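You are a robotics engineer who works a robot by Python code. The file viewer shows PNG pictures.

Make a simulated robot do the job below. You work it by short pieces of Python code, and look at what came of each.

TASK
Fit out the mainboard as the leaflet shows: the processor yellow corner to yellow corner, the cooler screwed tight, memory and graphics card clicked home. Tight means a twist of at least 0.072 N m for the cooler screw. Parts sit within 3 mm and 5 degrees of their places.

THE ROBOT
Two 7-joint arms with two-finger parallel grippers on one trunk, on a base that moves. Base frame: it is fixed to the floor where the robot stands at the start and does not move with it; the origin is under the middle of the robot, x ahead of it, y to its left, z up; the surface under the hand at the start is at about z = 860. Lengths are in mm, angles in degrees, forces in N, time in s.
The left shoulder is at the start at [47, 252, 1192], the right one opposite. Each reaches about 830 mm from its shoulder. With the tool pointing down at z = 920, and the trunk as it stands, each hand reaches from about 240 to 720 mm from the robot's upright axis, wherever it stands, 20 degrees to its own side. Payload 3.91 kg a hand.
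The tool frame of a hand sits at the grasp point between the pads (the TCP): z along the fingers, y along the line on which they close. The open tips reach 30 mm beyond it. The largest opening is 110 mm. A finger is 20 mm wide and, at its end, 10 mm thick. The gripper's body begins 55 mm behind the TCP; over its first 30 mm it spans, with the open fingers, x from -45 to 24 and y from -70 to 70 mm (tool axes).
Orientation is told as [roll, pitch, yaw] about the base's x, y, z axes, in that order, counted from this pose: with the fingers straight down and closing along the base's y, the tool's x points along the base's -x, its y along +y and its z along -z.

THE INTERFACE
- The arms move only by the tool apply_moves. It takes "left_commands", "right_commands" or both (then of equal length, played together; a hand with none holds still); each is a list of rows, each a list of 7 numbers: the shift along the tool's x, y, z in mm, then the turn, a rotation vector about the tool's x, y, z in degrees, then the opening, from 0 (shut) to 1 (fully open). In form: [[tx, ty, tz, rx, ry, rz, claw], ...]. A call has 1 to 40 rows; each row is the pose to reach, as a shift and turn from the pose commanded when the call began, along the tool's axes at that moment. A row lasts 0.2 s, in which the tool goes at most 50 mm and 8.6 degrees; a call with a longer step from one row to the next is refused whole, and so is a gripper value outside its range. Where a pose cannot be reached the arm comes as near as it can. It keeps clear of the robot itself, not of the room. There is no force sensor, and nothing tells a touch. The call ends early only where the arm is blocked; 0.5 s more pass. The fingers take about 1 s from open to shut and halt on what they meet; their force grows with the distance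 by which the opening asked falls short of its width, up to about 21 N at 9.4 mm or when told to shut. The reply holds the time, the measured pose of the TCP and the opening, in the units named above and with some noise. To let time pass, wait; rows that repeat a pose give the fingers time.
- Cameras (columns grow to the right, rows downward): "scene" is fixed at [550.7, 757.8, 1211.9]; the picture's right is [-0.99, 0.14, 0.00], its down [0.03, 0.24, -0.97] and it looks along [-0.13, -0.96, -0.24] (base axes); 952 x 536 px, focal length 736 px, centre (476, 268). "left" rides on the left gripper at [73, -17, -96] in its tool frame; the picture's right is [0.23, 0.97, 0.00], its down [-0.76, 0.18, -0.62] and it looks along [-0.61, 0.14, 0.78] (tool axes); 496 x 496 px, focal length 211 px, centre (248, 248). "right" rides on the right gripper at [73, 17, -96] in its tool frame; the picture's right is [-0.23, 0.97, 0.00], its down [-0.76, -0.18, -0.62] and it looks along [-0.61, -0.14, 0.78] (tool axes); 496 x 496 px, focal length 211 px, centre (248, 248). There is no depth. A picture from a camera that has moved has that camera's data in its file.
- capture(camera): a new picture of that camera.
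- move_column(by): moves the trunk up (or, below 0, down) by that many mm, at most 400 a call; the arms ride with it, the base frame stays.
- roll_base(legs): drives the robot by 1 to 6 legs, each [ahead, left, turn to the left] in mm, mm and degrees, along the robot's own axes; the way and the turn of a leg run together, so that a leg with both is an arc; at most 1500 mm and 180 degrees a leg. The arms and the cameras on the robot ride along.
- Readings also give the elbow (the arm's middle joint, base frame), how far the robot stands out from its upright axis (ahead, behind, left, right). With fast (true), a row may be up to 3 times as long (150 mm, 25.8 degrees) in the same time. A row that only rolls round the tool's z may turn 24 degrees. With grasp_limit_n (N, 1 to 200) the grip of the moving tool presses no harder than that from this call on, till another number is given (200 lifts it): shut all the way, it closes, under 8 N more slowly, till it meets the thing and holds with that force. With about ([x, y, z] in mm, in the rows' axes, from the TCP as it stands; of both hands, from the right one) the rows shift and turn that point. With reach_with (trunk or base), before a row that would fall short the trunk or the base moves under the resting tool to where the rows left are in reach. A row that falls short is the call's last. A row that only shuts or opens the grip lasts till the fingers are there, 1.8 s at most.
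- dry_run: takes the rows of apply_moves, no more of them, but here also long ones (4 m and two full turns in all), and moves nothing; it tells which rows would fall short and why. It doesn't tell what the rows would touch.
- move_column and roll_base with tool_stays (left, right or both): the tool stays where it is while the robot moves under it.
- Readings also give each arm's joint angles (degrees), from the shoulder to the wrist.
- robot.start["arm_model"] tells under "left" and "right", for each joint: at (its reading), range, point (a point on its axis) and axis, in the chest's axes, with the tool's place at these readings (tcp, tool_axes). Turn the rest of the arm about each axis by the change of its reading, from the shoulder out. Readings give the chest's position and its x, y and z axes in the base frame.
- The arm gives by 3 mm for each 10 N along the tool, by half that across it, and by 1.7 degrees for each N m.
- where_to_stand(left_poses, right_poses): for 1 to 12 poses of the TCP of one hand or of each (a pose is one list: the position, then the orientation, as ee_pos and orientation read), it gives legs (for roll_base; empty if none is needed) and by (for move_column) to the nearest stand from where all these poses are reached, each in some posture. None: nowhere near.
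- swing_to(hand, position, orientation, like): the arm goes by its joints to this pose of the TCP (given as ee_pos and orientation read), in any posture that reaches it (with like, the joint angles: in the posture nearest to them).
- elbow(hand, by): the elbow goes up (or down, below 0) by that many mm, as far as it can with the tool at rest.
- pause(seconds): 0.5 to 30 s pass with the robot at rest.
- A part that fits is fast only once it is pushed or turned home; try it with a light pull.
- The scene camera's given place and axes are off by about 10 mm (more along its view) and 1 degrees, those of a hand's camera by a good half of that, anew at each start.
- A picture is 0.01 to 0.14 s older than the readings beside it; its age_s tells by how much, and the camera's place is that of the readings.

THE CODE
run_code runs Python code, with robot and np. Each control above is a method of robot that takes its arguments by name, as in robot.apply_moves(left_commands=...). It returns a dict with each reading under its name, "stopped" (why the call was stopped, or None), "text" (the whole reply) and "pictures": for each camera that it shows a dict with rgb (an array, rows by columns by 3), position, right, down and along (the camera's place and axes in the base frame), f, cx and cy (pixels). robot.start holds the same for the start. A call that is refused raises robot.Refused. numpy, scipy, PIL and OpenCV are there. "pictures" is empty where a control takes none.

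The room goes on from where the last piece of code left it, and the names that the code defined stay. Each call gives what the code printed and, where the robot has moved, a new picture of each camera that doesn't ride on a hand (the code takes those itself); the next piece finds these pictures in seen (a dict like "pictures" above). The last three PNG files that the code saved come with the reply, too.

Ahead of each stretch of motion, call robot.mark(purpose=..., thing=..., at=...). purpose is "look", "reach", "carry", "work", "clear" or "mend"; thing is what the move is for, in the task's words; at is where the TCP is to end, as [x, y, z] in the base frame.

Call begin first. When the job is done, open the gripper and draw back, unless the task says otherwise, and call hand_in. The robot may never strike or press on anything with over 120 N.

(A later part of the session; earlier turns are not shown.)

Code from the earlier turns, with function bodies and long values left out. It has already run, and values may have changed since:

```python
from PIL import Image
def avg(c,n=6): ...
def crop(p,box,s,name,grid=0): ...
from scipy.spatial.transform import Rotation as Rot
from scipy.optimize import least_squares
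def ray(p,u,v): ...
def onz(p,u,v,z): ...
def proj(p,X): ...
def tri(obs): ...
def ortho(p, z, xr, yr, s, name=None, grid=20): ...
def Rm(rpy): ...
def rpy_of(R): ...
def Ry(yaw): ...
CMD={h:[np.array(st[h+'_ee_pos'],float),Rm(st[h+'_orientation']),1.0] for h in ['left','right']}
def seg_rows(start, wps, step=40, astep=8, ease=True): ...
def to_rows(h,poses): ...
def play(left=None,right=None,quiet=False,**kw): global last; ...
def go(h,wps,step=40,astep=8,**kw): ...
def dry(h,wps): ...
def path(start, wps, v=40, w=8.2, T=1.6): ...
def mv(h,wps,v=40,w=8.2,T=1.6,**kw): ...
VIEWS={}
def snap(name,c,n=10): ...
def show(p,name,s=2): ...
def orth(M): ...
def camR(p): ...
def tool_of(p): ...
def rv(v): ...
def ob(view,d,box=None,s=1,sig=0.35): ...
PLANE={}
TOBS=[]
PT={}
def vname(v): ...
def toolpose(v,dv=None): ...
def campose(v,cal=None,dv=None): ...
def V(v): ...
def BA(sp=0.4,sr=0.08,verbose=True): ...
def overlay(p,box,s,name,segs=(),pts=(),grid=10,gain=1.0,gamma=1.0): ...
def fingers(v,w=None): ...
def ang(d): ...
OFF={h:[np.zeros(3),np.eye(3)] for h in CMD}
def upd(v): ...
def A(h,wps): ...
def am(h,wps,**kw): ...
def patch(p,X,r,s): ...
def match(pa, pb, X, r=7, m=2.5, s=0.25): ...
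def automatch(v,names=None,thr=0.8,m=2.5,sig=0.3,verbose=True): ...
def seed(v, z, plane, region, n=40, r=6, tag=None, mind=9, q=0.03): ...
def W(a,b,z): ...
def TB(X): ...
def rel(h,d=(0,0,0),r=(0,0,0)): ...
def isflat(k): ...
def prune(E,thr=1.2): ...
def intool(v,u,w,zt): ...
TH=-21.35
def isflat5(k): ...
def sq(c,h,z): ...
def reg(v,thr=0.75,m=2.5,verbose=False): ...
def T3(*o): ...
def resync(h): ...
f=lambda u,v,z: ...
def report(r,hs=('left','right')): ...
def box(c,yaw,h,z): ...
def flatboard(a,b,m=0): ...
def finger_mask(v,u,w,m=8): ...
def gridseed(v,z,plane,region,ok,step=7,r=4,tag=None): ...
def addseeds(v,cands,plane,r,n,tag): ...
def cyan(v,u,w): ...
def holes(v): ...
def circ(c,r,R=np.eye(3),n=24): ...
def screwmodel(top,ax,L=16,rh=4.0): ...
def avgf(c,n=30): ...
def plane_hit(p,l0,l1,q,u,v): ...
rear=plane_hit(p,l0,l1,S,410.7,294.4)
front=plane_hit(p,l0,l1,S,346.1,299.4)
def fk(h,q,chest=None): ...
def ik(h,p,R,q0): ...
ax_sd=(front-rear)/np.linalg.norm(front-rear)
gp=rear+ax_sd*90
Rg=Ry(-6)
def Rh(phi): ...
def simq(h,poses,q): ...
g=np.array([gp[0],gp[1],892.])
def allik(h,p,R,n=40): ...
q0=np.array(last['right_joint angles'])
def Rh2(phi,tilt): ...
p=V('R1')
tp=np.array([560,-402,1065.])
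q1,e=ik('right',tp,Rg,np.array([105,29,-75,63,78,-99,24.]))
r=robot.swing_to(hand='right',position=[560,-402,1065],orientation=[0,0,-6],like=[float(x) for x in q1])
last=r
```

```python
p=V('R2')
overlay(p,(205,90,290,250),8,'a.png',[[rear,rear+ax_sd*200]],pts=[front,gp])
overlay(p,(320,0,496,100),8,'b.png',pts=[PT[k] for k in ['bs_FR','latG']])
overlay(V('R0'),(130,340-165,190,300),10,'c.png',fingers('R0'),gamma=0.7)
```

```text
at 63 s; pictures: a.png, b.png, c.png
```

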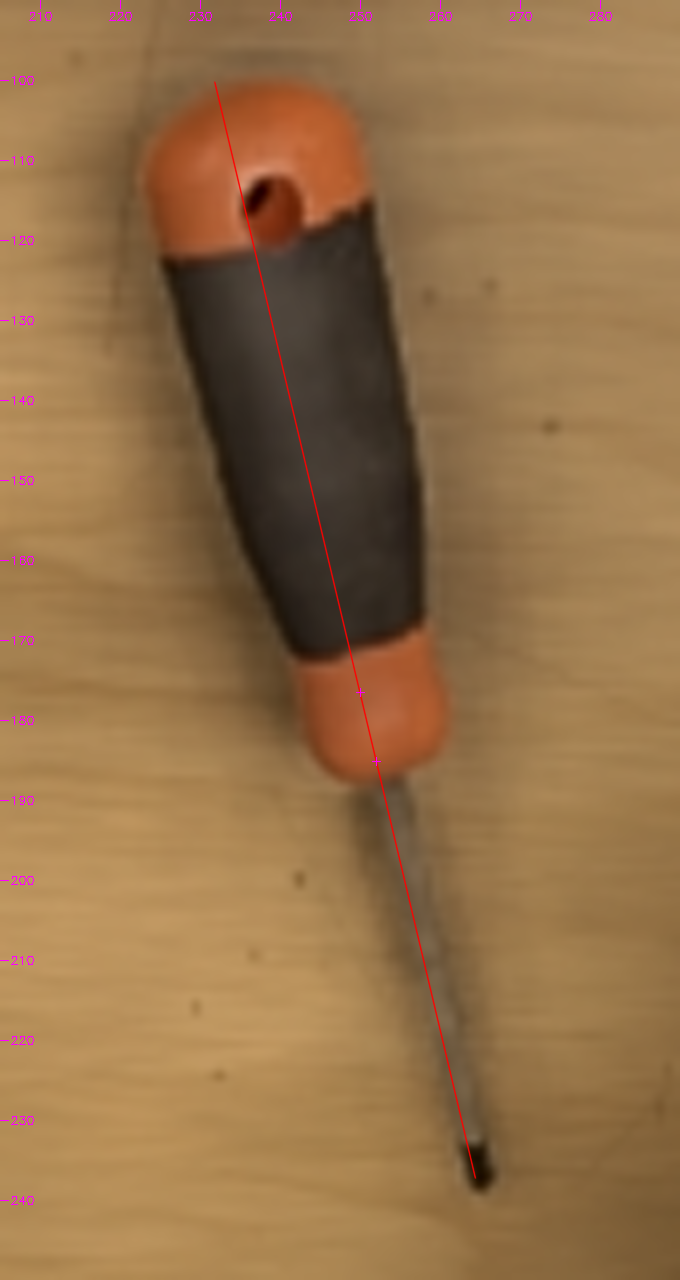

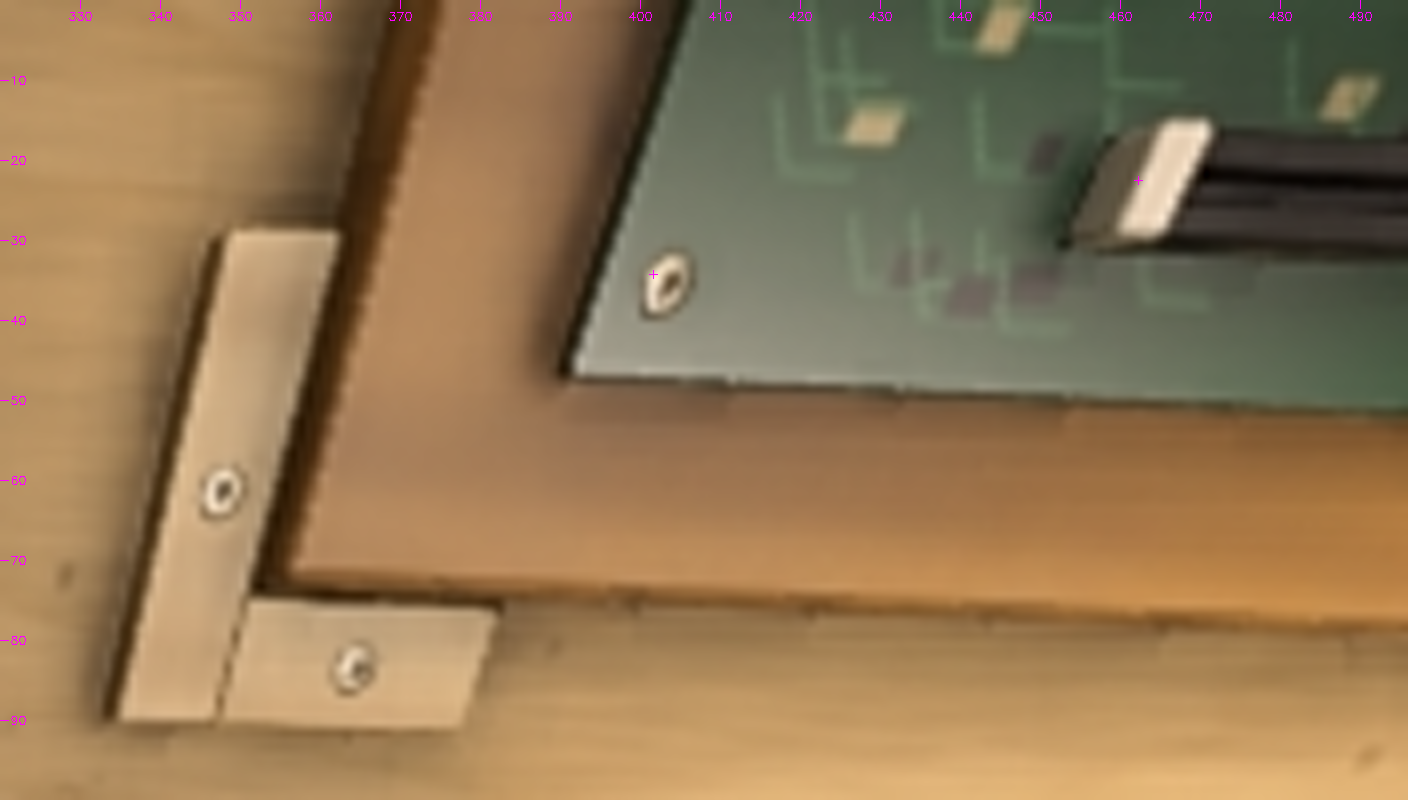

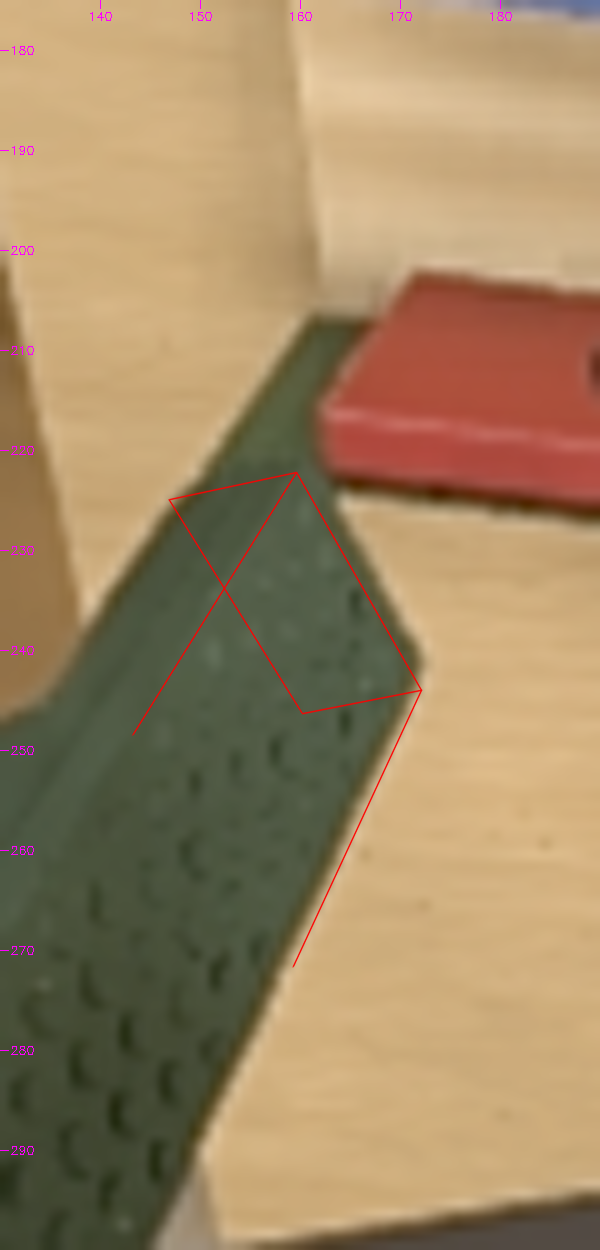

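```python
snap('S35','scene')
a=overlay(V('R2'),(140,210,185,260),14,None,fingers('R2'),gamma=0.7);b=overlay(V('R2'),(310,175,355,225),14,None,fingers('R2'),gamma=0.7)
Image.fromarray(np.hstack([a,b])).save('a.png')
# same corners as the calibrated left camera sees them
a=overlay(V('L1'),(150,178,195,228),14,None,fingers('L1'),gamma=0.7);b=overlay(V('L1'),(290,208,335,258),14,None,fingers('L1'),gamma=0.7)
Image.fromarray(np.hstack([a,b])).save('b.png')
overlay(V('S35'),(340,165,400,215),16,'c.png',fingers('R2'),gamma=0.7)
```

```text
at 63 s; pictures: a.png, b.png, c.png
```

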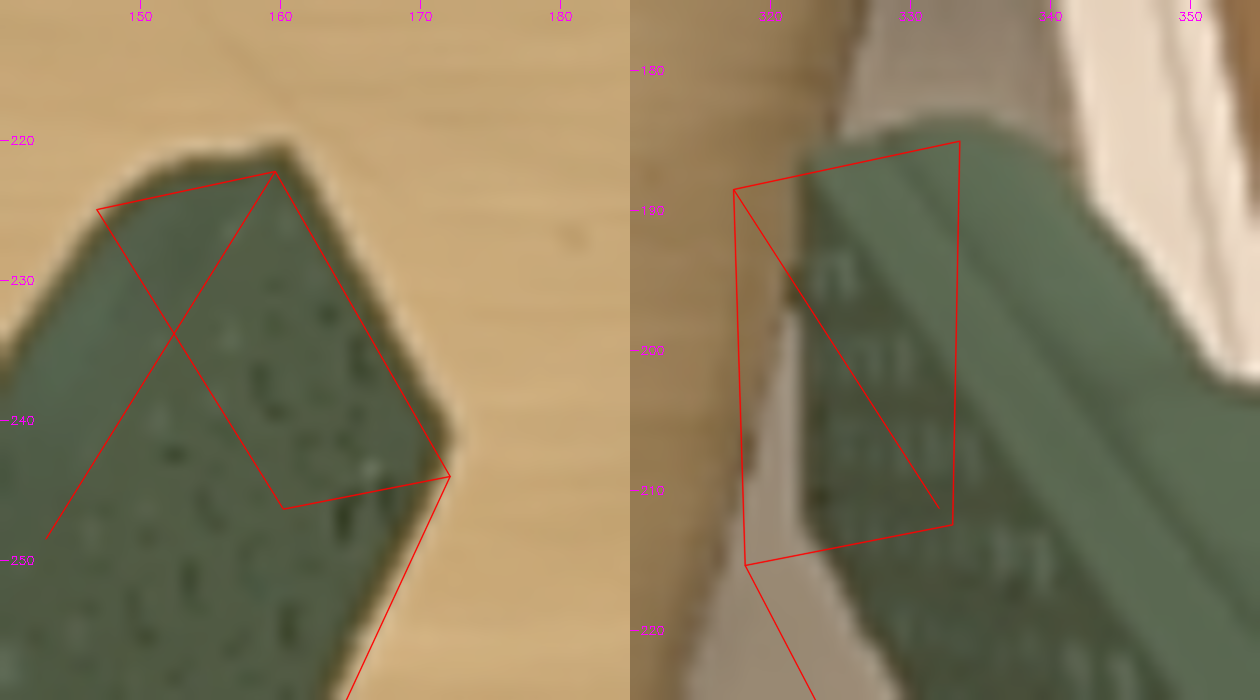

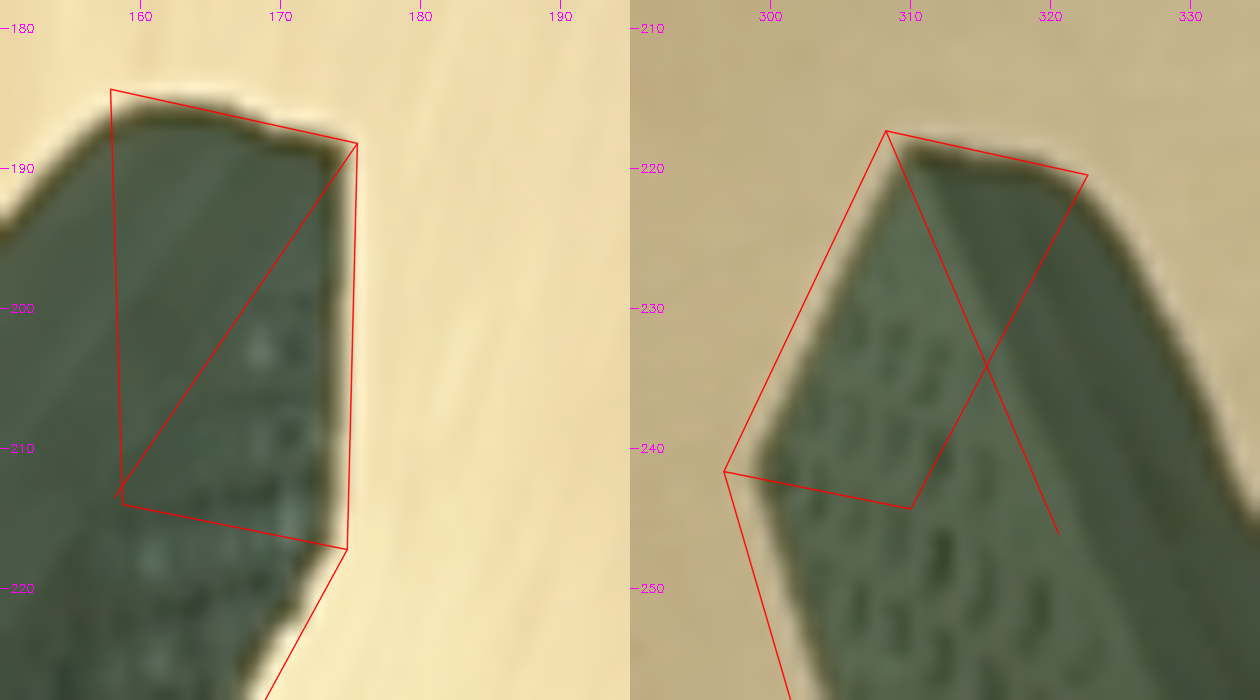

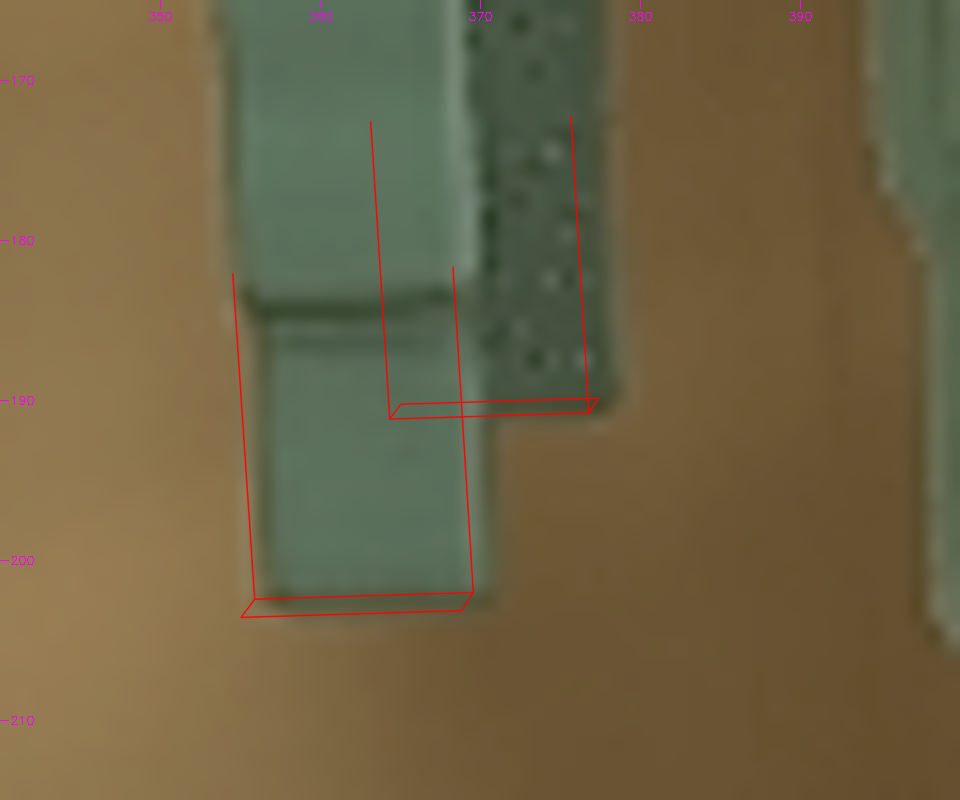

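```python
cs=[intool('L1',150+345/14,178+150/14,29.5),intool('L1',290+272/14,208+143/14,29.5),intool('L1',150+333/14,178+528/14,29.5),intool('L1',290+125/14,208+468/14,29.5)]
print(cs,VIEWS['L1']['read']['left_gripper_width']/2)
w1=VIEWS['L1']['read']['left_gripper_width']/2
xn=(cs[0][0]+cs[1][0])/2;xf=(cs[2][0]+cs[3][0])/2;dn=(cs[1][1]-cs[0][1])/2-w1;df=(cs[3][1]-cs[2][1])/2-w1;print(xn,xf,dn,df)
TOBS+=[('R2','R2',(xn,-55-dn,29.5),140+289/14,210+141/14,0.5),('R2','R2',(xf,-55-df,29.5),140+456/14,210+438/14,0.5),
('R2','R2',(xn,55+dn,29.5),310+170/14,175+157/14,0.5),('R2','R2',(xf,55+df,29.5),310+172/14,175+525/14,0.7),
('S0','R2',(0,65,29.6),340+(252+497)/2/16-0.3,165+611/16,0.8)]
ob('R2',dict(bs_FR=(669,283),latG=(1166,178),blk5=(223,491),blk6=(355,668)),(320,0),8,0.5)
ob('L0',dict(blk5=(48,708),blk6=(136,806)),(20,0),5,0.6)
ob('R0',dict(blk5=(537,603)),(140,80),4,0.6)
ob('R2',dict(sdA=(550,427),sdB=(299,880)),(205,90),8,0.4);ob('R0',dict(sdA=(607,413),sdB=(342,720)),(195,225),14,0.5);PLANE['sdA']=PLANE['sdB']='table'
automatch('R2',None,0.75,m=3.5)
reg('R2',verbose=True)
```

```text
[array([  9.83, -42.02,  29.5 ]), array([ 9.82, 42.4 , 29.5 ]), array([ -8.67, -42.18,  29.5 ]), array([-9.1 , 42.84, 29.5 ])] 41.65
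9.827106927661266 -8.887704009042444 0.5576523634439852 0.8610322779007689
R2 matched 3 [1.13 1.79]
R2 matched 0 
left [-5.04  5.5   7.71  0.34  0.04 -0.28] sd [0.17 0.17 0.28 0.04 0.05 0.05]
right [-2.2   4.92 -3.74 -0.13  0.4  -0.17] sd [0.33 0.32 0.35 0.08 0.09 0.06]
scene [ -0.37 -20.6   -3.34   0.39  -1.21  -0.32] sd [1.12 1.12 1.35 0.09 0.11 0.07]
L0 [ 0.12  0.11  0.47  0.01 -0.    0.02] n 95 rms 0.24
L1 [-0.39 -0.23 -0.46 -0.04  0.07  0.06] n 25 rms 0.25
L10 [ 0.13 -0.47  0.13 -0.03  0.02  0.01] n 9 rms 0.16
L13 [ 0.76 -0.76  0.36 -0.05 -0.02  0.11] n 34 rms 0.11
L14 [-0.27  0.31 -0.14  0.03  0.02 -0.  ] n 24 rms 0.06
L15 [ 0.02  0.12 -1.05  0.06 -0.   -0.06] n 27 rms 0.13
L16 [-0.05  0.58  0.36  0.03  0.05 -0.07] n 10 rms 0.25
L19 [ 0.33  0.27 -0.19  0.01 -0.01 -0.02] n 4 rms 0.14
L2 [-0.81 -0.18 -0.25  0.02  0.01 -0.05] n 30 rms 0.17
L20 [-0.15  0.53 -0.07  0.01  0.01  0.  ] n 41 rms 0.11
L21 [-0.07 -0.48  0.69 -0.01 -0.02  0.  ] n 40 rms 0.09
L22 [ 0.13  0.04  0.25 -0.04  0.01  0.01] n 39 rms 0.09
L23 [-0.26 -0.09  0.14  0.02 -0.01 -0.01] n 37 rms 0.07
L24 [-0.21 -0.1   0.06  0.02 -0.   -0.01] n 37 rms 0.07
L25 [ 0.03  0.29  0.27  0.05 -0.02 -0.01] n 36 rms 0.08
L26 [ 0.86  0.13 -0.06 -0.01 -0.05  0.03] n 42 rms 0.09
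L27 [-0.1   0.55 -0.21  0.03  0.01  0.  ] n 3 rms 0.12
L29 [-0.06  0.46 -0.07  0.05 -0.01 -0.03] n 6 rms 0.14
L3 [ 0.08 -0.33  0.23 -0.01 -0.02 -0.01] n 10 rms 0.14
L30 [ 0.06 -0.09  0.04  0.01  0.03  0.06] n 56 rms 0.25
L31 [-0.14  0.9  -0.42  0.04 -0.01  0.  ] n 40 rms 0.08
L32 [ 0.86 -0.71 -0.39 -0.02 -0.05 -0.01] n 39 rms 0.07
L33 [ 0.57 -0.46  0.02 -0.03 -0.01 -0.02] n 44 rms 0.17
L5 [-0.48 -1.19  0.17 -0.01 -0.03 -0.06] n 67 rms 0.21
L6 [-0.06 -0.41  0.36 -0.04  0.   -0.01] n 60 rms 0.16
L7 [-0.05 -0.03 -0.08 -0.04  0.02  0.04] n 57 rms 0.16
L8 [-0.54  0.26 -0.02  0.04 -0.01  0.07] n 88 rms 0.18
R0 [-0.02  0.77  0.15  0.05 -0.03  0.  ] n 57 rms 0.21
R1 [ 0.17  0.42 -0.02  0.04 -0.01 -0.06] n 81 rms 0.28
R2 [-0.45 -0.16 -0.22 -0.05  0.05  0.05] n 9 rms 0.13
S0  n 29 rms 0.26
{'board': np.float64(883.27), 'bs': np.float64(883.12), 'latch': np.float64(897.88), 'lid': np.float64(875.67), 'pin': np.float64(901.71), 'sk': np.float64(887.82), 'so': np.float64(893.06), 'table': np.float64(859.45)}
big [('L0_board28', 'L6', [0.9, 0.3]), ('L0_board42', 'L7', [0.4, 0.9]), ('L0_board50', 'L0', [0.5, 0.8]), ('L0_board50', 'L5', [-0.6, -0.7]), ('b8_36', 'L8', [0.1, -1.3]), ('b30_0', 'L30', [-1.3, 0.4]), ('b30_4', 'L30', [-1.5, 0.4]), ('b30_62', 'L5', [0.9, 0.5])]
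tool [('L2', [-1.7, 1.3]), ('L2', [-1.2, 0.3]), ('L2', [0.0, 0.3]), ('S0', [-0.3, 0.4]), ('S0', [0.4, 0.1]), ('S0', [-0.3, -0.3]), ('S0', [-0.3, 0.3]), ('S0', [-0.2, 0.1]), ('R2', [0.2, 0.5]), ('R2', [-0.5, 0.1]), ('R2', [-0.7, 0.2]), ('R2', [0.1, -0.5]), ('S0', [-0.4, 0.2])]
R2 n 9 rms 0.13 dv [-0.45 -0.16 -0.22 -0.05  0.05  0.05]
R2 true [ 560.76 -402.19 1063.91] [-0.13  0.36 -6.19] off [ 0.76 -0.19 -1.09] [-0.09  0.37 -0.18]
  table [ 190.22 -240.54 1063.91] yaw-TH 15.16
at 63 s; pictures: none, as the robot has not moved
```

```python
p=V('R2');S=V('S0');f=lambda u,v:(205+u/8,90+v/8)
l0=f((162+376)/2,(258+200)/2);l1=f(474,1143)
rear=plane_hit(p,l0,l1,S,410.7,294.4);front=plane_hit(p,l0,l1,S,346.1,299.4)
ax_sd=(front-rear)/np.linalg.norm(front-rear)
def along_axis(p,u,v,c,a):
    o,d=ray(p,u,v);M=np.array([a,-d]).T;s=np.linalg.lstsq(M,o-c,rcond=None)[0];return s[0]
print(rear,front,ang(ax_sd),np.degrees(np.arcsin(ax_sd[2])),'len',along_axis(p,*f(483,1192),rear,ax_sd),'black starts',along_axis(p,*f(474,1143),rear,ax_sd),'tip',rear+ax_sd*along_axis(p,*f(483,1192),rear,ax_sd))
gp=rear+ax_sd*89;print(gp)
Rg=Ry(ang(ax_sd));g=np.array([gp[0],gp[1],892.5])
am('right',[(g+[-2,0,80],Rg,52/110),(g+[0,0,32],None,46/110,20)])
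snap('R3','right');snap('S36','scene');upd('R3')
overlay(V('R3'),(170,20,330,300),5,'a.png',[[rear,rear+ax_sd*203]]+fingers('R3'),pts=[gp,front,rear])
```

```text
[ 501.39 -392.6   875.72] [ 603.66 -403.64  870.5 ] -6.161840564941367 -2.9027947741166504 len 203.31055592163798 black starts 189.8808145951357 tip [ 703.27 -414.39  865.42]
[ 589.76 -402.14  871.21]
right meas [588.6, -402.5, 925.4] [0.0, -0.3, -6.3] w 46.0 | meas-cmd [-0.41 -0.56 -0.19] | q [97.5, 24.8, -77.5, 55.1, 76.3, -88.6, 20.4]
t 64.7 stopped: None
  ! right joints allow a turn about the tool's z of: [150.0, -190.0]
R3 true [ 590.1  -403.36  925.21] [ 0.04 -0.33 -6.24] off [ 1.09 -1.42 -0.38] [-0.09  0.03 -0.26]
at 65 s; pictures: scene, a.png
```

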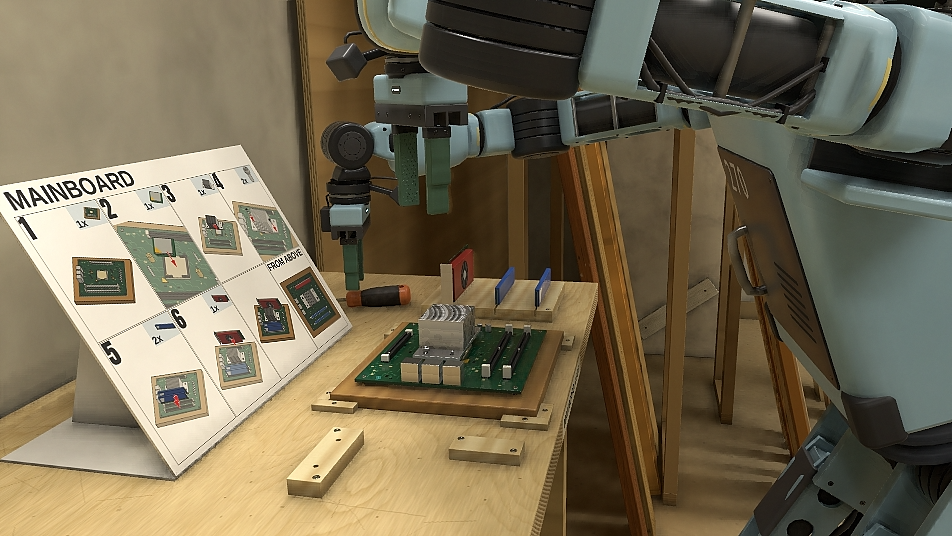

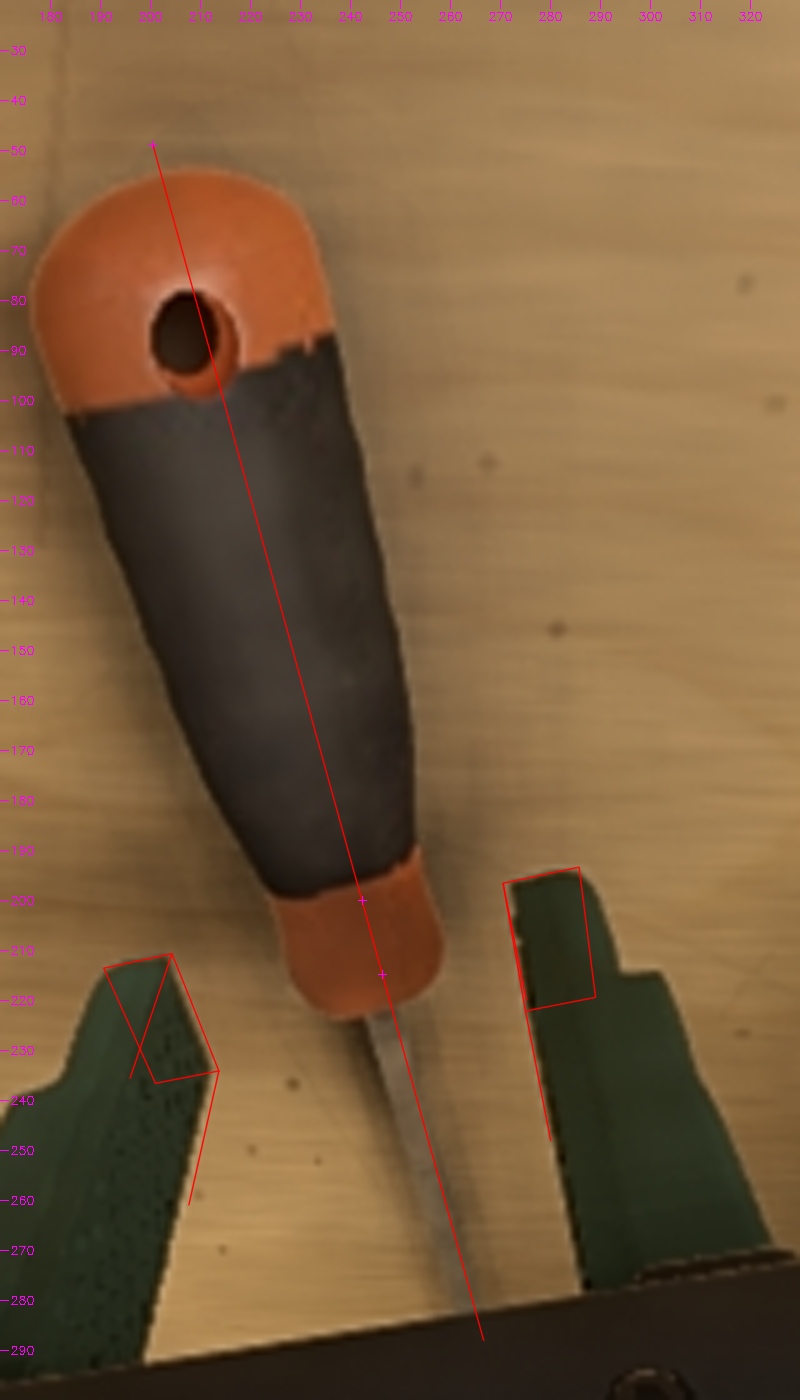

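```python
ob('R3',dict(sdA=(557,629),sdB=(293,1084),sdC=(488,463),sdD=(745,284),sdhole=(195,343)),(170,20),5,0.4)
ob('R2',dict(sdC=(490,287),sdhole=(272,210)),(205,90),8,0.4);PLANE['sdC']='table'
reg('R3')
p=V('R3');f3=lambda u,v:(170+u/5,20+v/5)
l0=f3((66+334)/2,(415+334)/2);l1=f3(452,1310)
rear=plane_hit(p,l0,l1,S,410.7,294.4);front=plane_hit(p,l0,l1,S,346.1,299.4)
ax_sd=(front-rear)/np.linalg.norm(front-rear);print(rear,front,ang(ax_sd),PT['sdhole'])
gp=rear+ax_sd*90;Rg=Ry(ang(ax_sd));g=np.array([gp[0],gp[1],892.5]);print(g)
ps=path(CMD['right'],A('right',[(g,Rg,38/110)]),v=15,T=1.2)
play(right=ps+[(ps[-1][0],ps[-1][1],0.0)],grasp_limit_n=200)
snap('R4','right');snap('S37','scene');reg('R4')
overlay(V('R4'),(150,0,330,300),5,'a.png',[[rear,rear+ax_sd*203]]+fingers('R4'),pts=[gp,front,rear])
SD_HOME=[x.copy() if hasattr(x,'copy') else x for x in toolpose('R4')]
```

```text
R3 matched 0 
R3 n 4 rms 0.12 dv [-0.74  0.63 -0.2   0.02  0.03 -0.01]
R3 true [ 589.36 -402.73  925.01] [ 0.06 -0.3  -6.24] off [ 0.36 -0.78 -0.59] [-0.06  0.06 -0.27]
  table [ 217.05 -230.62  925.01] yaw-TH 15.11
[ 501.35 -393.52  875.45] [ 603.8  -406.56  869.64] -7.252333921365809 [ 516.91 -393.05  888.04]
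[ 590.49 -404.86  892.5 ]
right meas [590.4, -405.5, 893.2] [0.0, -0.4, -7.3] w 26.5 | meas-cmd [ 0.27 -1.42  0.11] | q [96.1, 23.8, -80.1, 52.0, 77.1, -84.6, 20.0]
t 66.3 stopped: None
  ! right joints allow a turn about the tool's z of: [150.0, -190.0]
R4 matched 0 
R4 n 0 rms None dv None
R4 true [ 590.66 -405.43  893.84] [-0.   -0.27 -7.21] off [ 0.52 -1.35  0.76] [-0.1  -0.2  -0.23]
  table [ 219.24 -232.67  893.84] yaw-TH 14.14
at 66 s; pictures: scene, a.png
```

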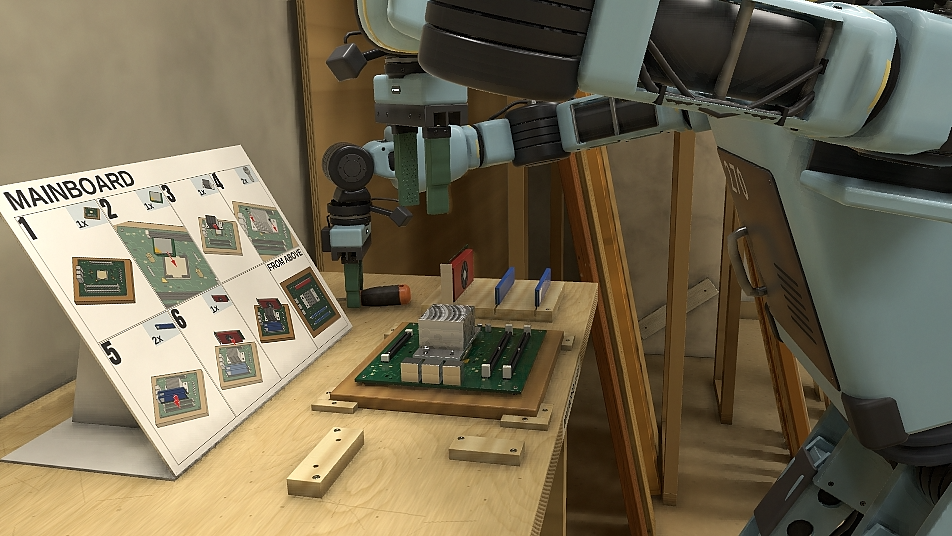

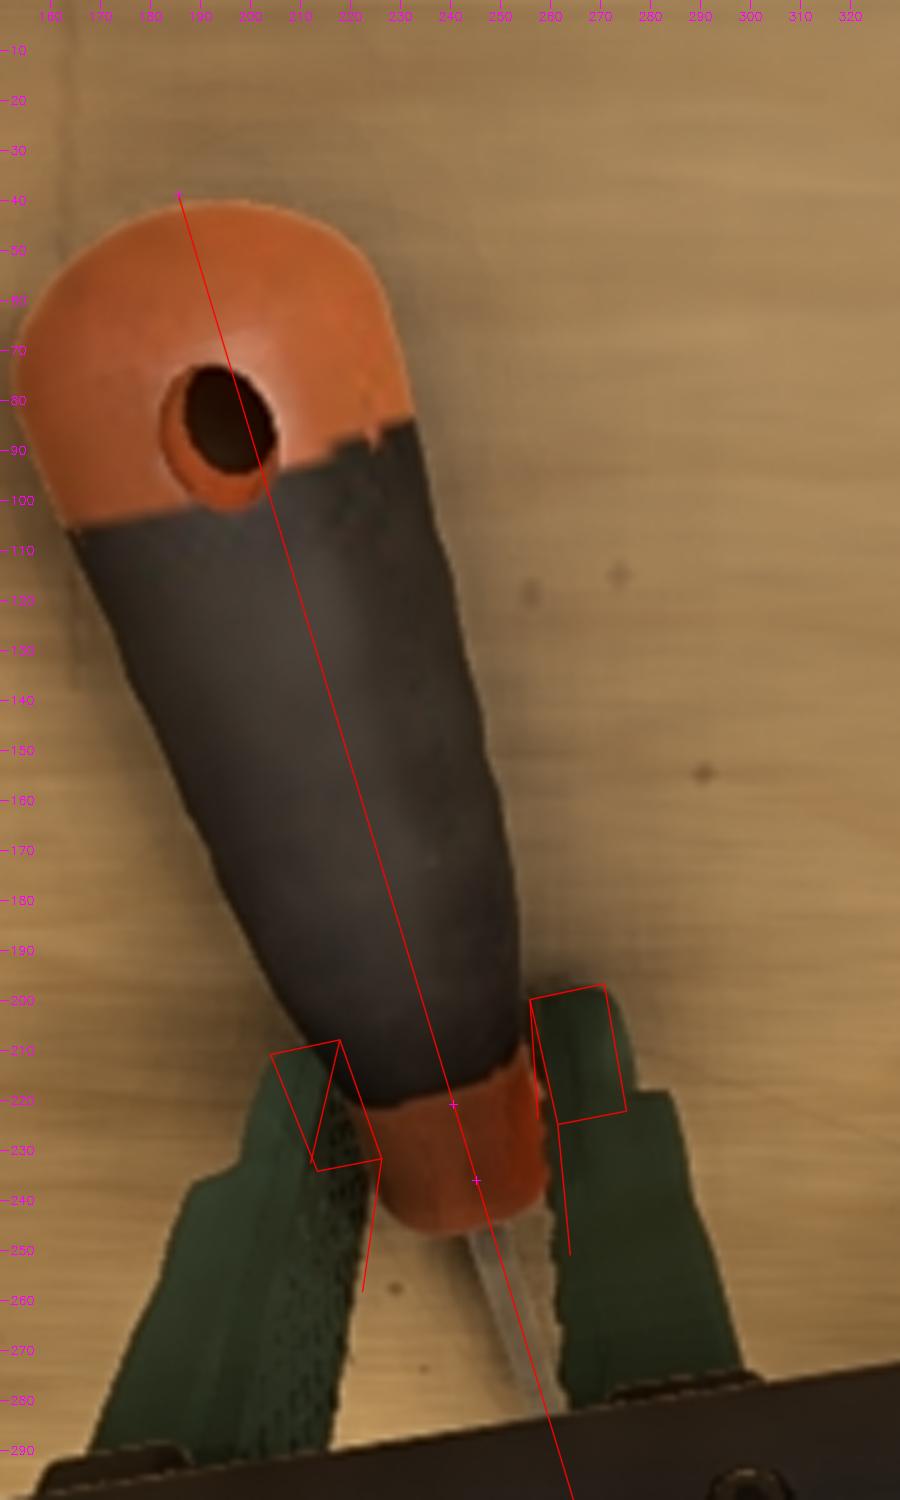

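```python
t,R=toolpose('R4');sd_r=[R.T@(rear-t),R.T@ax_sd];sd_r[0][1]=0;sd_r[1][1]=0;sd_r[1]/=np.linalg.norm(sd_r[1]);print(sd_r)
H=np.array([450,-175,1050.]);RH=Rh2(80,25)
def left_for(t,R,sd,depth):
    z=R@sd[1];x=R[:,1]-z*(R[:,1]@z);x/=np.linalg.norm(x)
    return t+R@(sd[0]+sd[1]*depth),np.array([x,np.cross(z,x),z]).T
pl,Rl=left_for(H,RH,sd_r,-62);print(pl,rpy_of(Rl),left_for(H,RH,sd_r,25)[0])
p0=CMD['right'][0]
wr=[(p0+[0,0,40],CMD['right'][1],None,25),(p0+[-15,10,130],CMD['right'][1],None),(H,RH,None)]
ps=path(CMD['right'],wr)
for p,R,_ in ps[::2]: print(p.round(0),'tip',TB(p+R@(sd_r[0]+203*sd_r[1])).round(0))
print(robot.dry_run(right_commands=to_rows('right',ps))['text'])
print(dry('left',[(pl,Rl),(left_for(H,RH,sd_r,25)[0],Rl)]))
print(simq('left',path(CMD['left'],[(pl,Rl)]),last['left_joint angles'])[-1].round(0))
Q=simq('right',ps,last['right_joint angles']);print(Q[-1].round(0),fk('right',Q[-1,:7])[2][[3,5]])
```

```text
[array([90.18,  0.  , 17.98]), array([-1.  ,  0.  ,  0.06])]
[ 463.39  -99.03 1181.81] [ 21.51   0.   170.  ] [ 457.85 -130.45 1100.87]
[ 590. -404.  901.] tip [ 327. -204.  871.]
[ 586. -401.  956.] tip [ 323. -203.  926.]
[ 572. -389. 1019.] tip [ 305. -199.  986.]
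[ 554. -357. 1028.] tip [ 274. -195.  980.]
[ 536. -325. 1032.] tip [ 235. -187.  968.]
[ 517. -292. 1036.] tip [ 191. -176.  956.]
[ 498. -260. 1040.] tip [ 143. -159.  946.]
[ 480. -227. 1044.] tip [  92. -137.  939.]
[ 461. -194. 1048.] tip [  39. -108.  935.]
[ 450. -175. 1050.] tip [  8. -89. 935.]
every row is in reach
every row is in reach
[119.  25. -72. 102. -75.  88.  85.   0.]
[ 79.  44. -60. 110. 115. -53. 131.   0.] [[ 177.06 -524.97 1070.11]
 [ 420.07 -344.5  1130.31]]
at 66 s; pictures: scene
```

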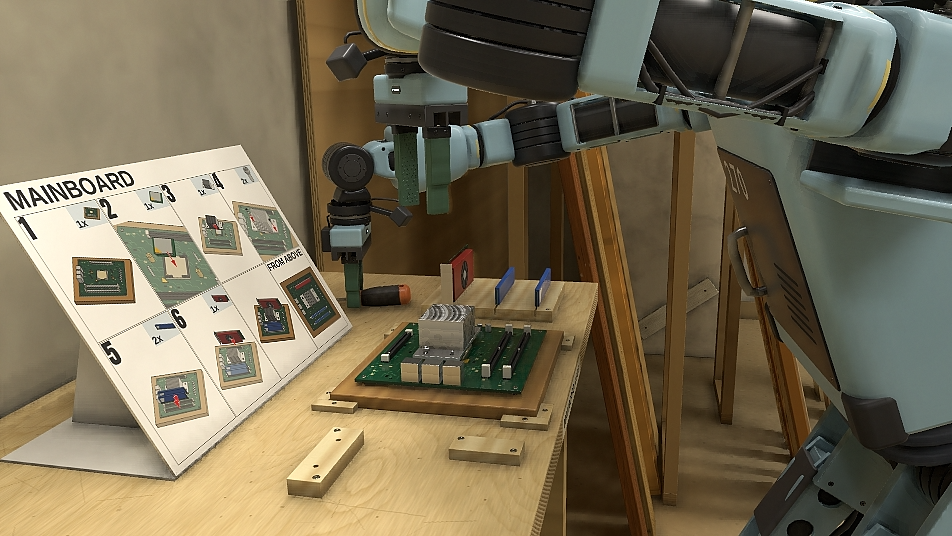

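```python
H=np.array([450,-175,1060.])
pl,Rl=left_for(H,RH,sd_r,-55)
wr=[(p0+[0,0,40],CMD['right'][1],None,25),(p0+[-15,10,140],CMD['right'][1],None),(H,RH,None)]
pr=path(CMD['right'],wr)
plft=path(CMD['left'],A('left',[(pl,Rl,54/110)]),v=16,w=5)
plft=[tuple(CMD['left'])]*(len(pr)-len(plft))+plft
robot.mark(purpose='carry',thing='screwdriver',at=H.tolist())
play(left=plft,right=pr)
snap('R5','right');snap('L35','left');snap('S38','scene');upd('R5');upd('L35')
t,R=toolpose('R5');line=[t+R@sd_r[0],t+R@(sd_r[0]+203*sd_r[1])]
overlay(V('R5'),(100,0,400,300),4,'a.png',[line],grid=20)
overlay(V('L35'),(140,100,360,300),6,'b.png',[line,circ(line[0]+R@sd_r[1]*12,16,toolpose('L35')[1])]+fingers('L35'))
overlay(V('S38'),(400,60,540,310),5,'c.png',[line])
```

```text
left meas [464.2, -102.4, 1186.3] [21.7, 0.0, 169.9] w 53.3 | meas-cmd [ 0.85 -0.74  0.7 ] | q [119.5, 24.3, -71.1, 100.9, -75.3, 88.6, 85.5]
right meas [450.1, -175.9, 1060.0] [-0.7, 64.9, -100.7] w 26.5 | meas-cmd [ 0.1 -0.9  0. ] | q [79.0, 44.0, -58.0, 109.9, 114.6, -54.8, 133.5]
t 70.6 stopped: None
  ! left joints allow a turn about the tool's z of: [260.0, -90.0]
  ! right joints allow a turn about the tool's z of: [70.0, -310.0]
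R5 true [ 449.93 -177.62 1059.54] [  -1.08   64.82 -100.89] off [-0.07 -2.62 -0.46] [-0.09  0.48  0.09]
L35 true [ 461.83 -102.34 1185.05] [ 21.65   0.11 169.91] off [-1.52 -0.67 -0.55] [-0.15 -0.2  -0.09]
at 71 s; pictures: scene, a.png, b.png, c.png
```

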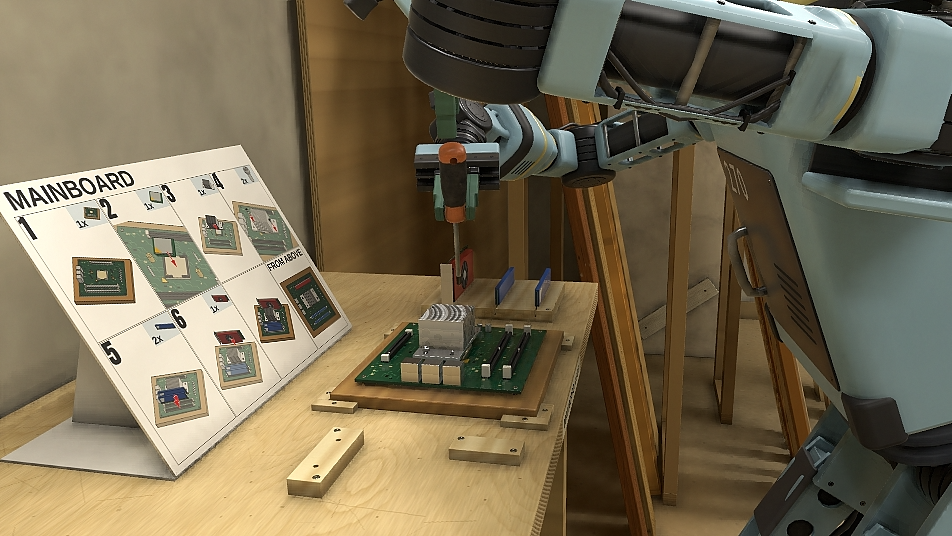

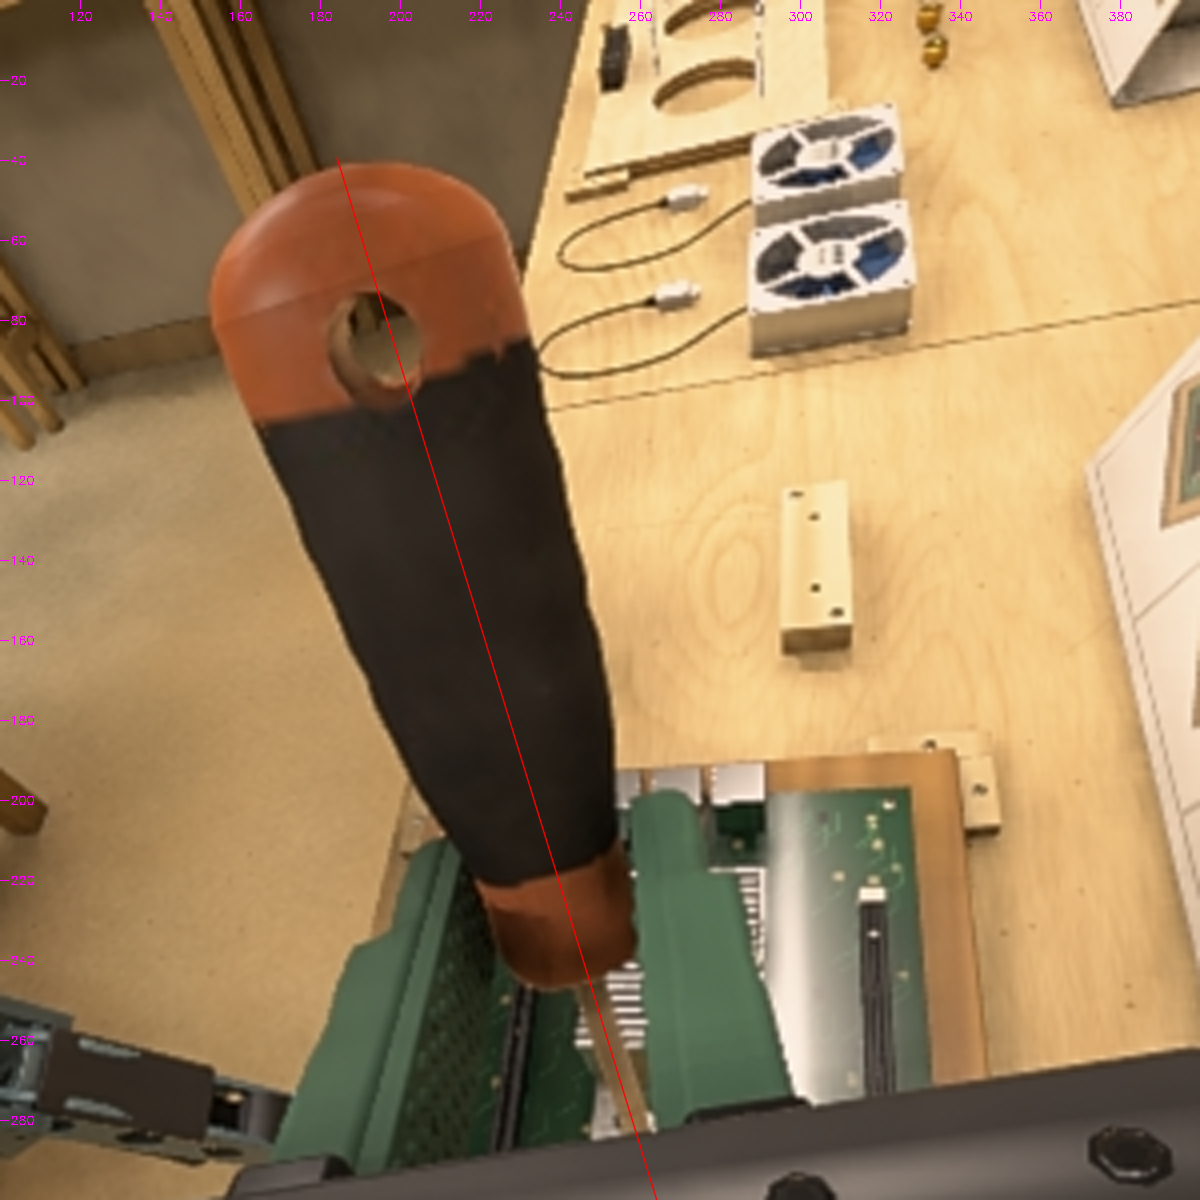

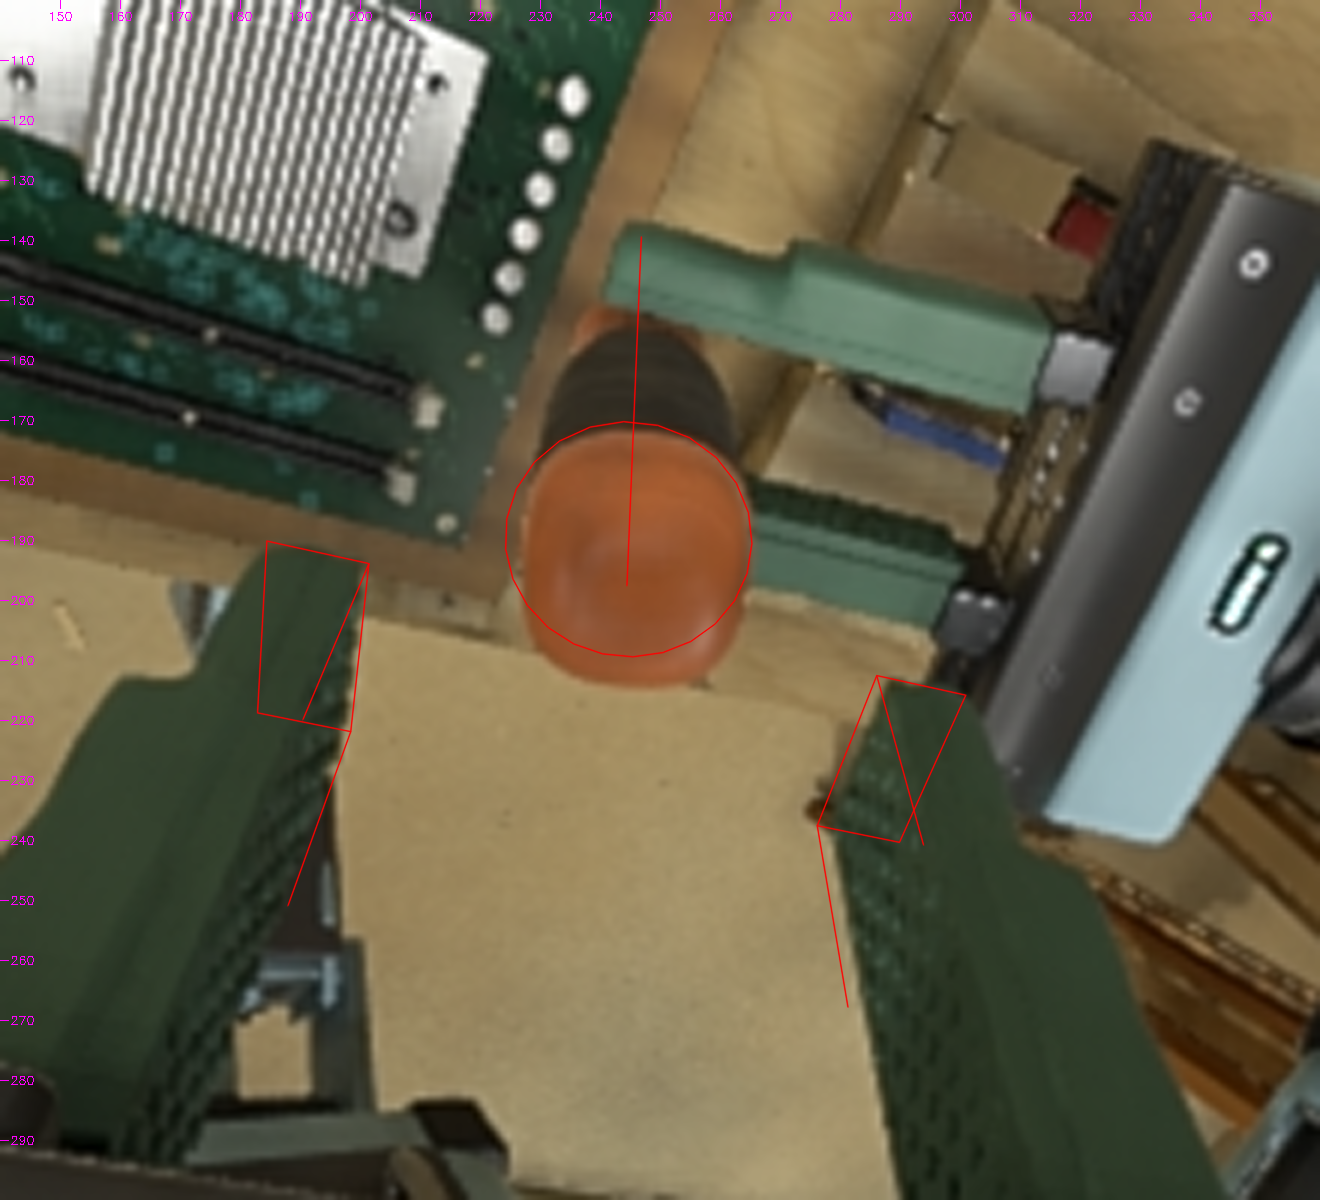

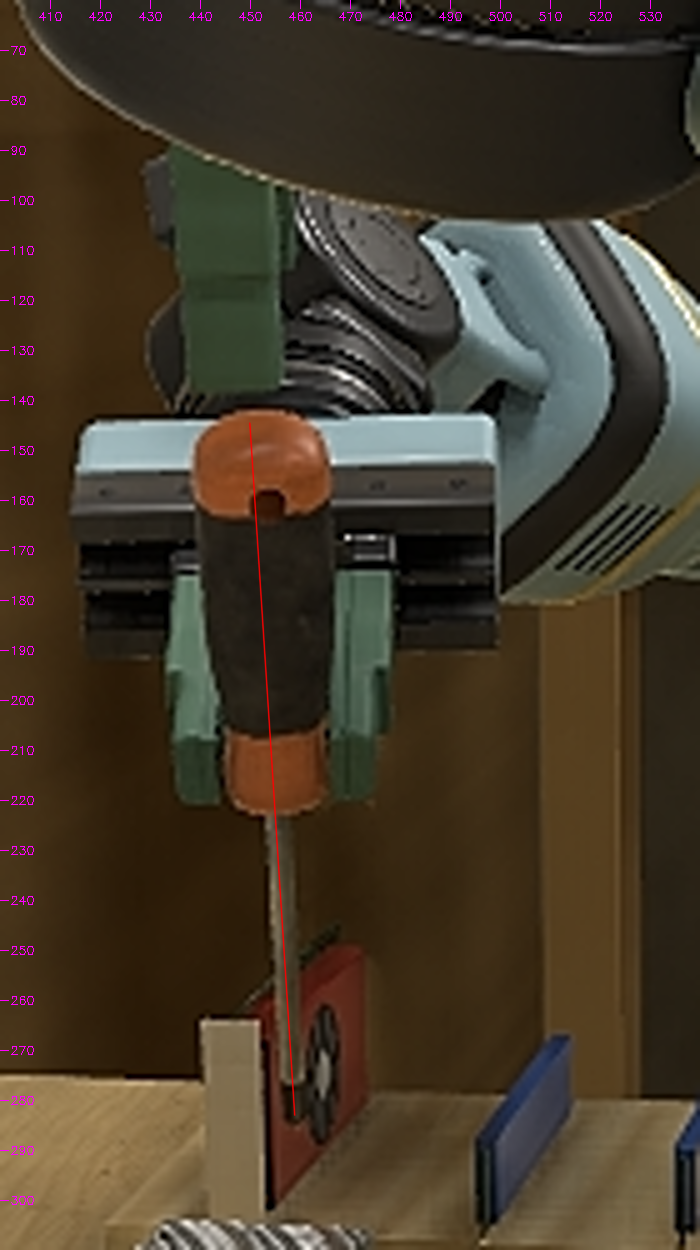

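```python
ob('L35',dict(cap6=(573,95),cap1=(496,319),key2=(211,333),key1=(190,417),bs_NR=(447,523),pinR=(436,83)),(140,100),6,0.5)
ob('R5',dict(hole1=(816,588),sb1=(837,612),sb2=(797,494),bs_FL=(889,805),keyG=(874,933),latGL=(872,893)),(100,0),4,0.5)
reg('L35');reg('R5')
def fitaxis(lines,c0,a0,pts=()):
    # lines: (view,u,v,sigma) picture points that lie on the axis
    def res(x):
        c=c0+B@x[:2];a=a0+B@x[2:];a/=np.linalg.norm(a);r=[]
        for p,u,v,s in lines:
            A_,B_=proj(p,c),proj(p,c+a*150);d=(B_-A_)/np.linalg.norm(B_-A_);r.append(((u-A_[0])*d[1]-(v-A_[1])*d[0])/s)
        return np.r_[r,x[:2]/2,x[2:]/0.02]
    B=np.linalg.svd(a0[None])[2][1:].T
    s=least_squares(res,np.zeros(4));a=a0+B@s.x[2:];print('res',s.fun[:-4].round(1))
    return c0+B@s.x[:2],a/np.linalg.norm(a)
t,R=toolpose('R5');S=V('S38');pr_=V('R5');pl_=V('L35')
c,a=fitaxis([(S,452.3,152,.5),(S,455.3,214,.5),(S,455.7,225,.5),(S,458.4,275,.5),(pr_,198.75,95.6,1.0),(pr_,258.3,280,0.7),(pl_,246.0,192,0.7),(pl_,246.3,156,1.0)],t+R@sd_r[0],R@sd_r[1])
print('in right',R.T@(c-t),R.T@a)
tl,Rl_=toolpose('L35');print('in left',Rl_.T@(c-tl),Rl_.T@a)
print('tip along',along_axis(S,458.8,284.3,c,a),'rear along',along_axis(S,451.8,144,c,a))
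```

```text
L35 matched 42 [-1.35  0.17]
L35 n 44 rms 0.26 dv [ 0.55 -0.05  0.18 -0.01 -0.11 -0.05]
L35 true [ 462.38 -102.38 1185.23] [ 21.63   0.21 169.86] off [-0.97 -0.72 -0.37] [-0.16 -0.31 -0.14]
  table [ -10.56    2.88 1185.23] yaw-TH 191.21
R5 matched 35 [ 0.17 -0.67]
R5 n 39 rms 0.26 dv [-0.33  0.65 -0.05  0.05  0.06  0.09]
R5 true [ 449.6  -176.97 1059.49] [  -1.25   64.86 -100.94] off [-0.4  -1.97 -0.51] [-0.04  0.55  0.19]
  table [   4.7   -71.24 1059.49] yaw-TH -79.59
res [ 0.9  0.3 -0.1  0.   0.5  0.3 -0.4  0.1]
in right [90.06 -1.27 16.12] [-1.    0.01  0.07]
in left [-0.5   2.37 55.86] [-0.   -0.01  1.  ]
tip along 205.31598781014094 rear along 0.3096359452185143
at 71 s; pictures: none, as the robot has not moved
```

```python
x=Rl_[:,0]-a*(Rl_[:,0]@a);x/=np.linalg.norm(x);Rl=np.array([x,np.cross(a,x),a]).T
robot.mark(purpose='reach',thing='screwdriver',at=(c+a*25).tolist())
ps=path(CMD['left'],A('left',[(c-a*35,Rl,None),(c+a*25,Rl,44/110)]),v=20,T=1.2)
play(left=ps)
snap('L36','left');snap('R6','right');snap('S39','scene');upd('L36')
line=[c,c+a*205]
overlay(V('L36'),(160,100,340,300),6,'a.png',[line]+fingers('L36'))
overlay(V('R6'),(100,0,400,300),4,'b.png',[line]+fingers('L36'),grid=20)
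overlay(V('S39'),(400,100,540,300),6,'c.png',[line]+fingers('L36'))
```

```text
left meas [458.5, -133.9, 1112.4] [21.0, -0.2, 169.8] w 43.1 | meas-cmd [ 1.01 -0.87  1.13] | q [113.4, 20.9, -76.5, 102.4, -83.1, 82.7, 87.3]
t 72.1 stopped: None
  ! left joints allow a turn about the tool's z of: [260.0, -80.0]
L36 true [ 455.71 -133.65 1111.44] [ 20.93  -0.14 169.85] off [-1.77 -0.62  0.17] [ 0.27 -0.05 -0.14]
at 72 s; pictures: scene, a.png, b.png, c.png
```

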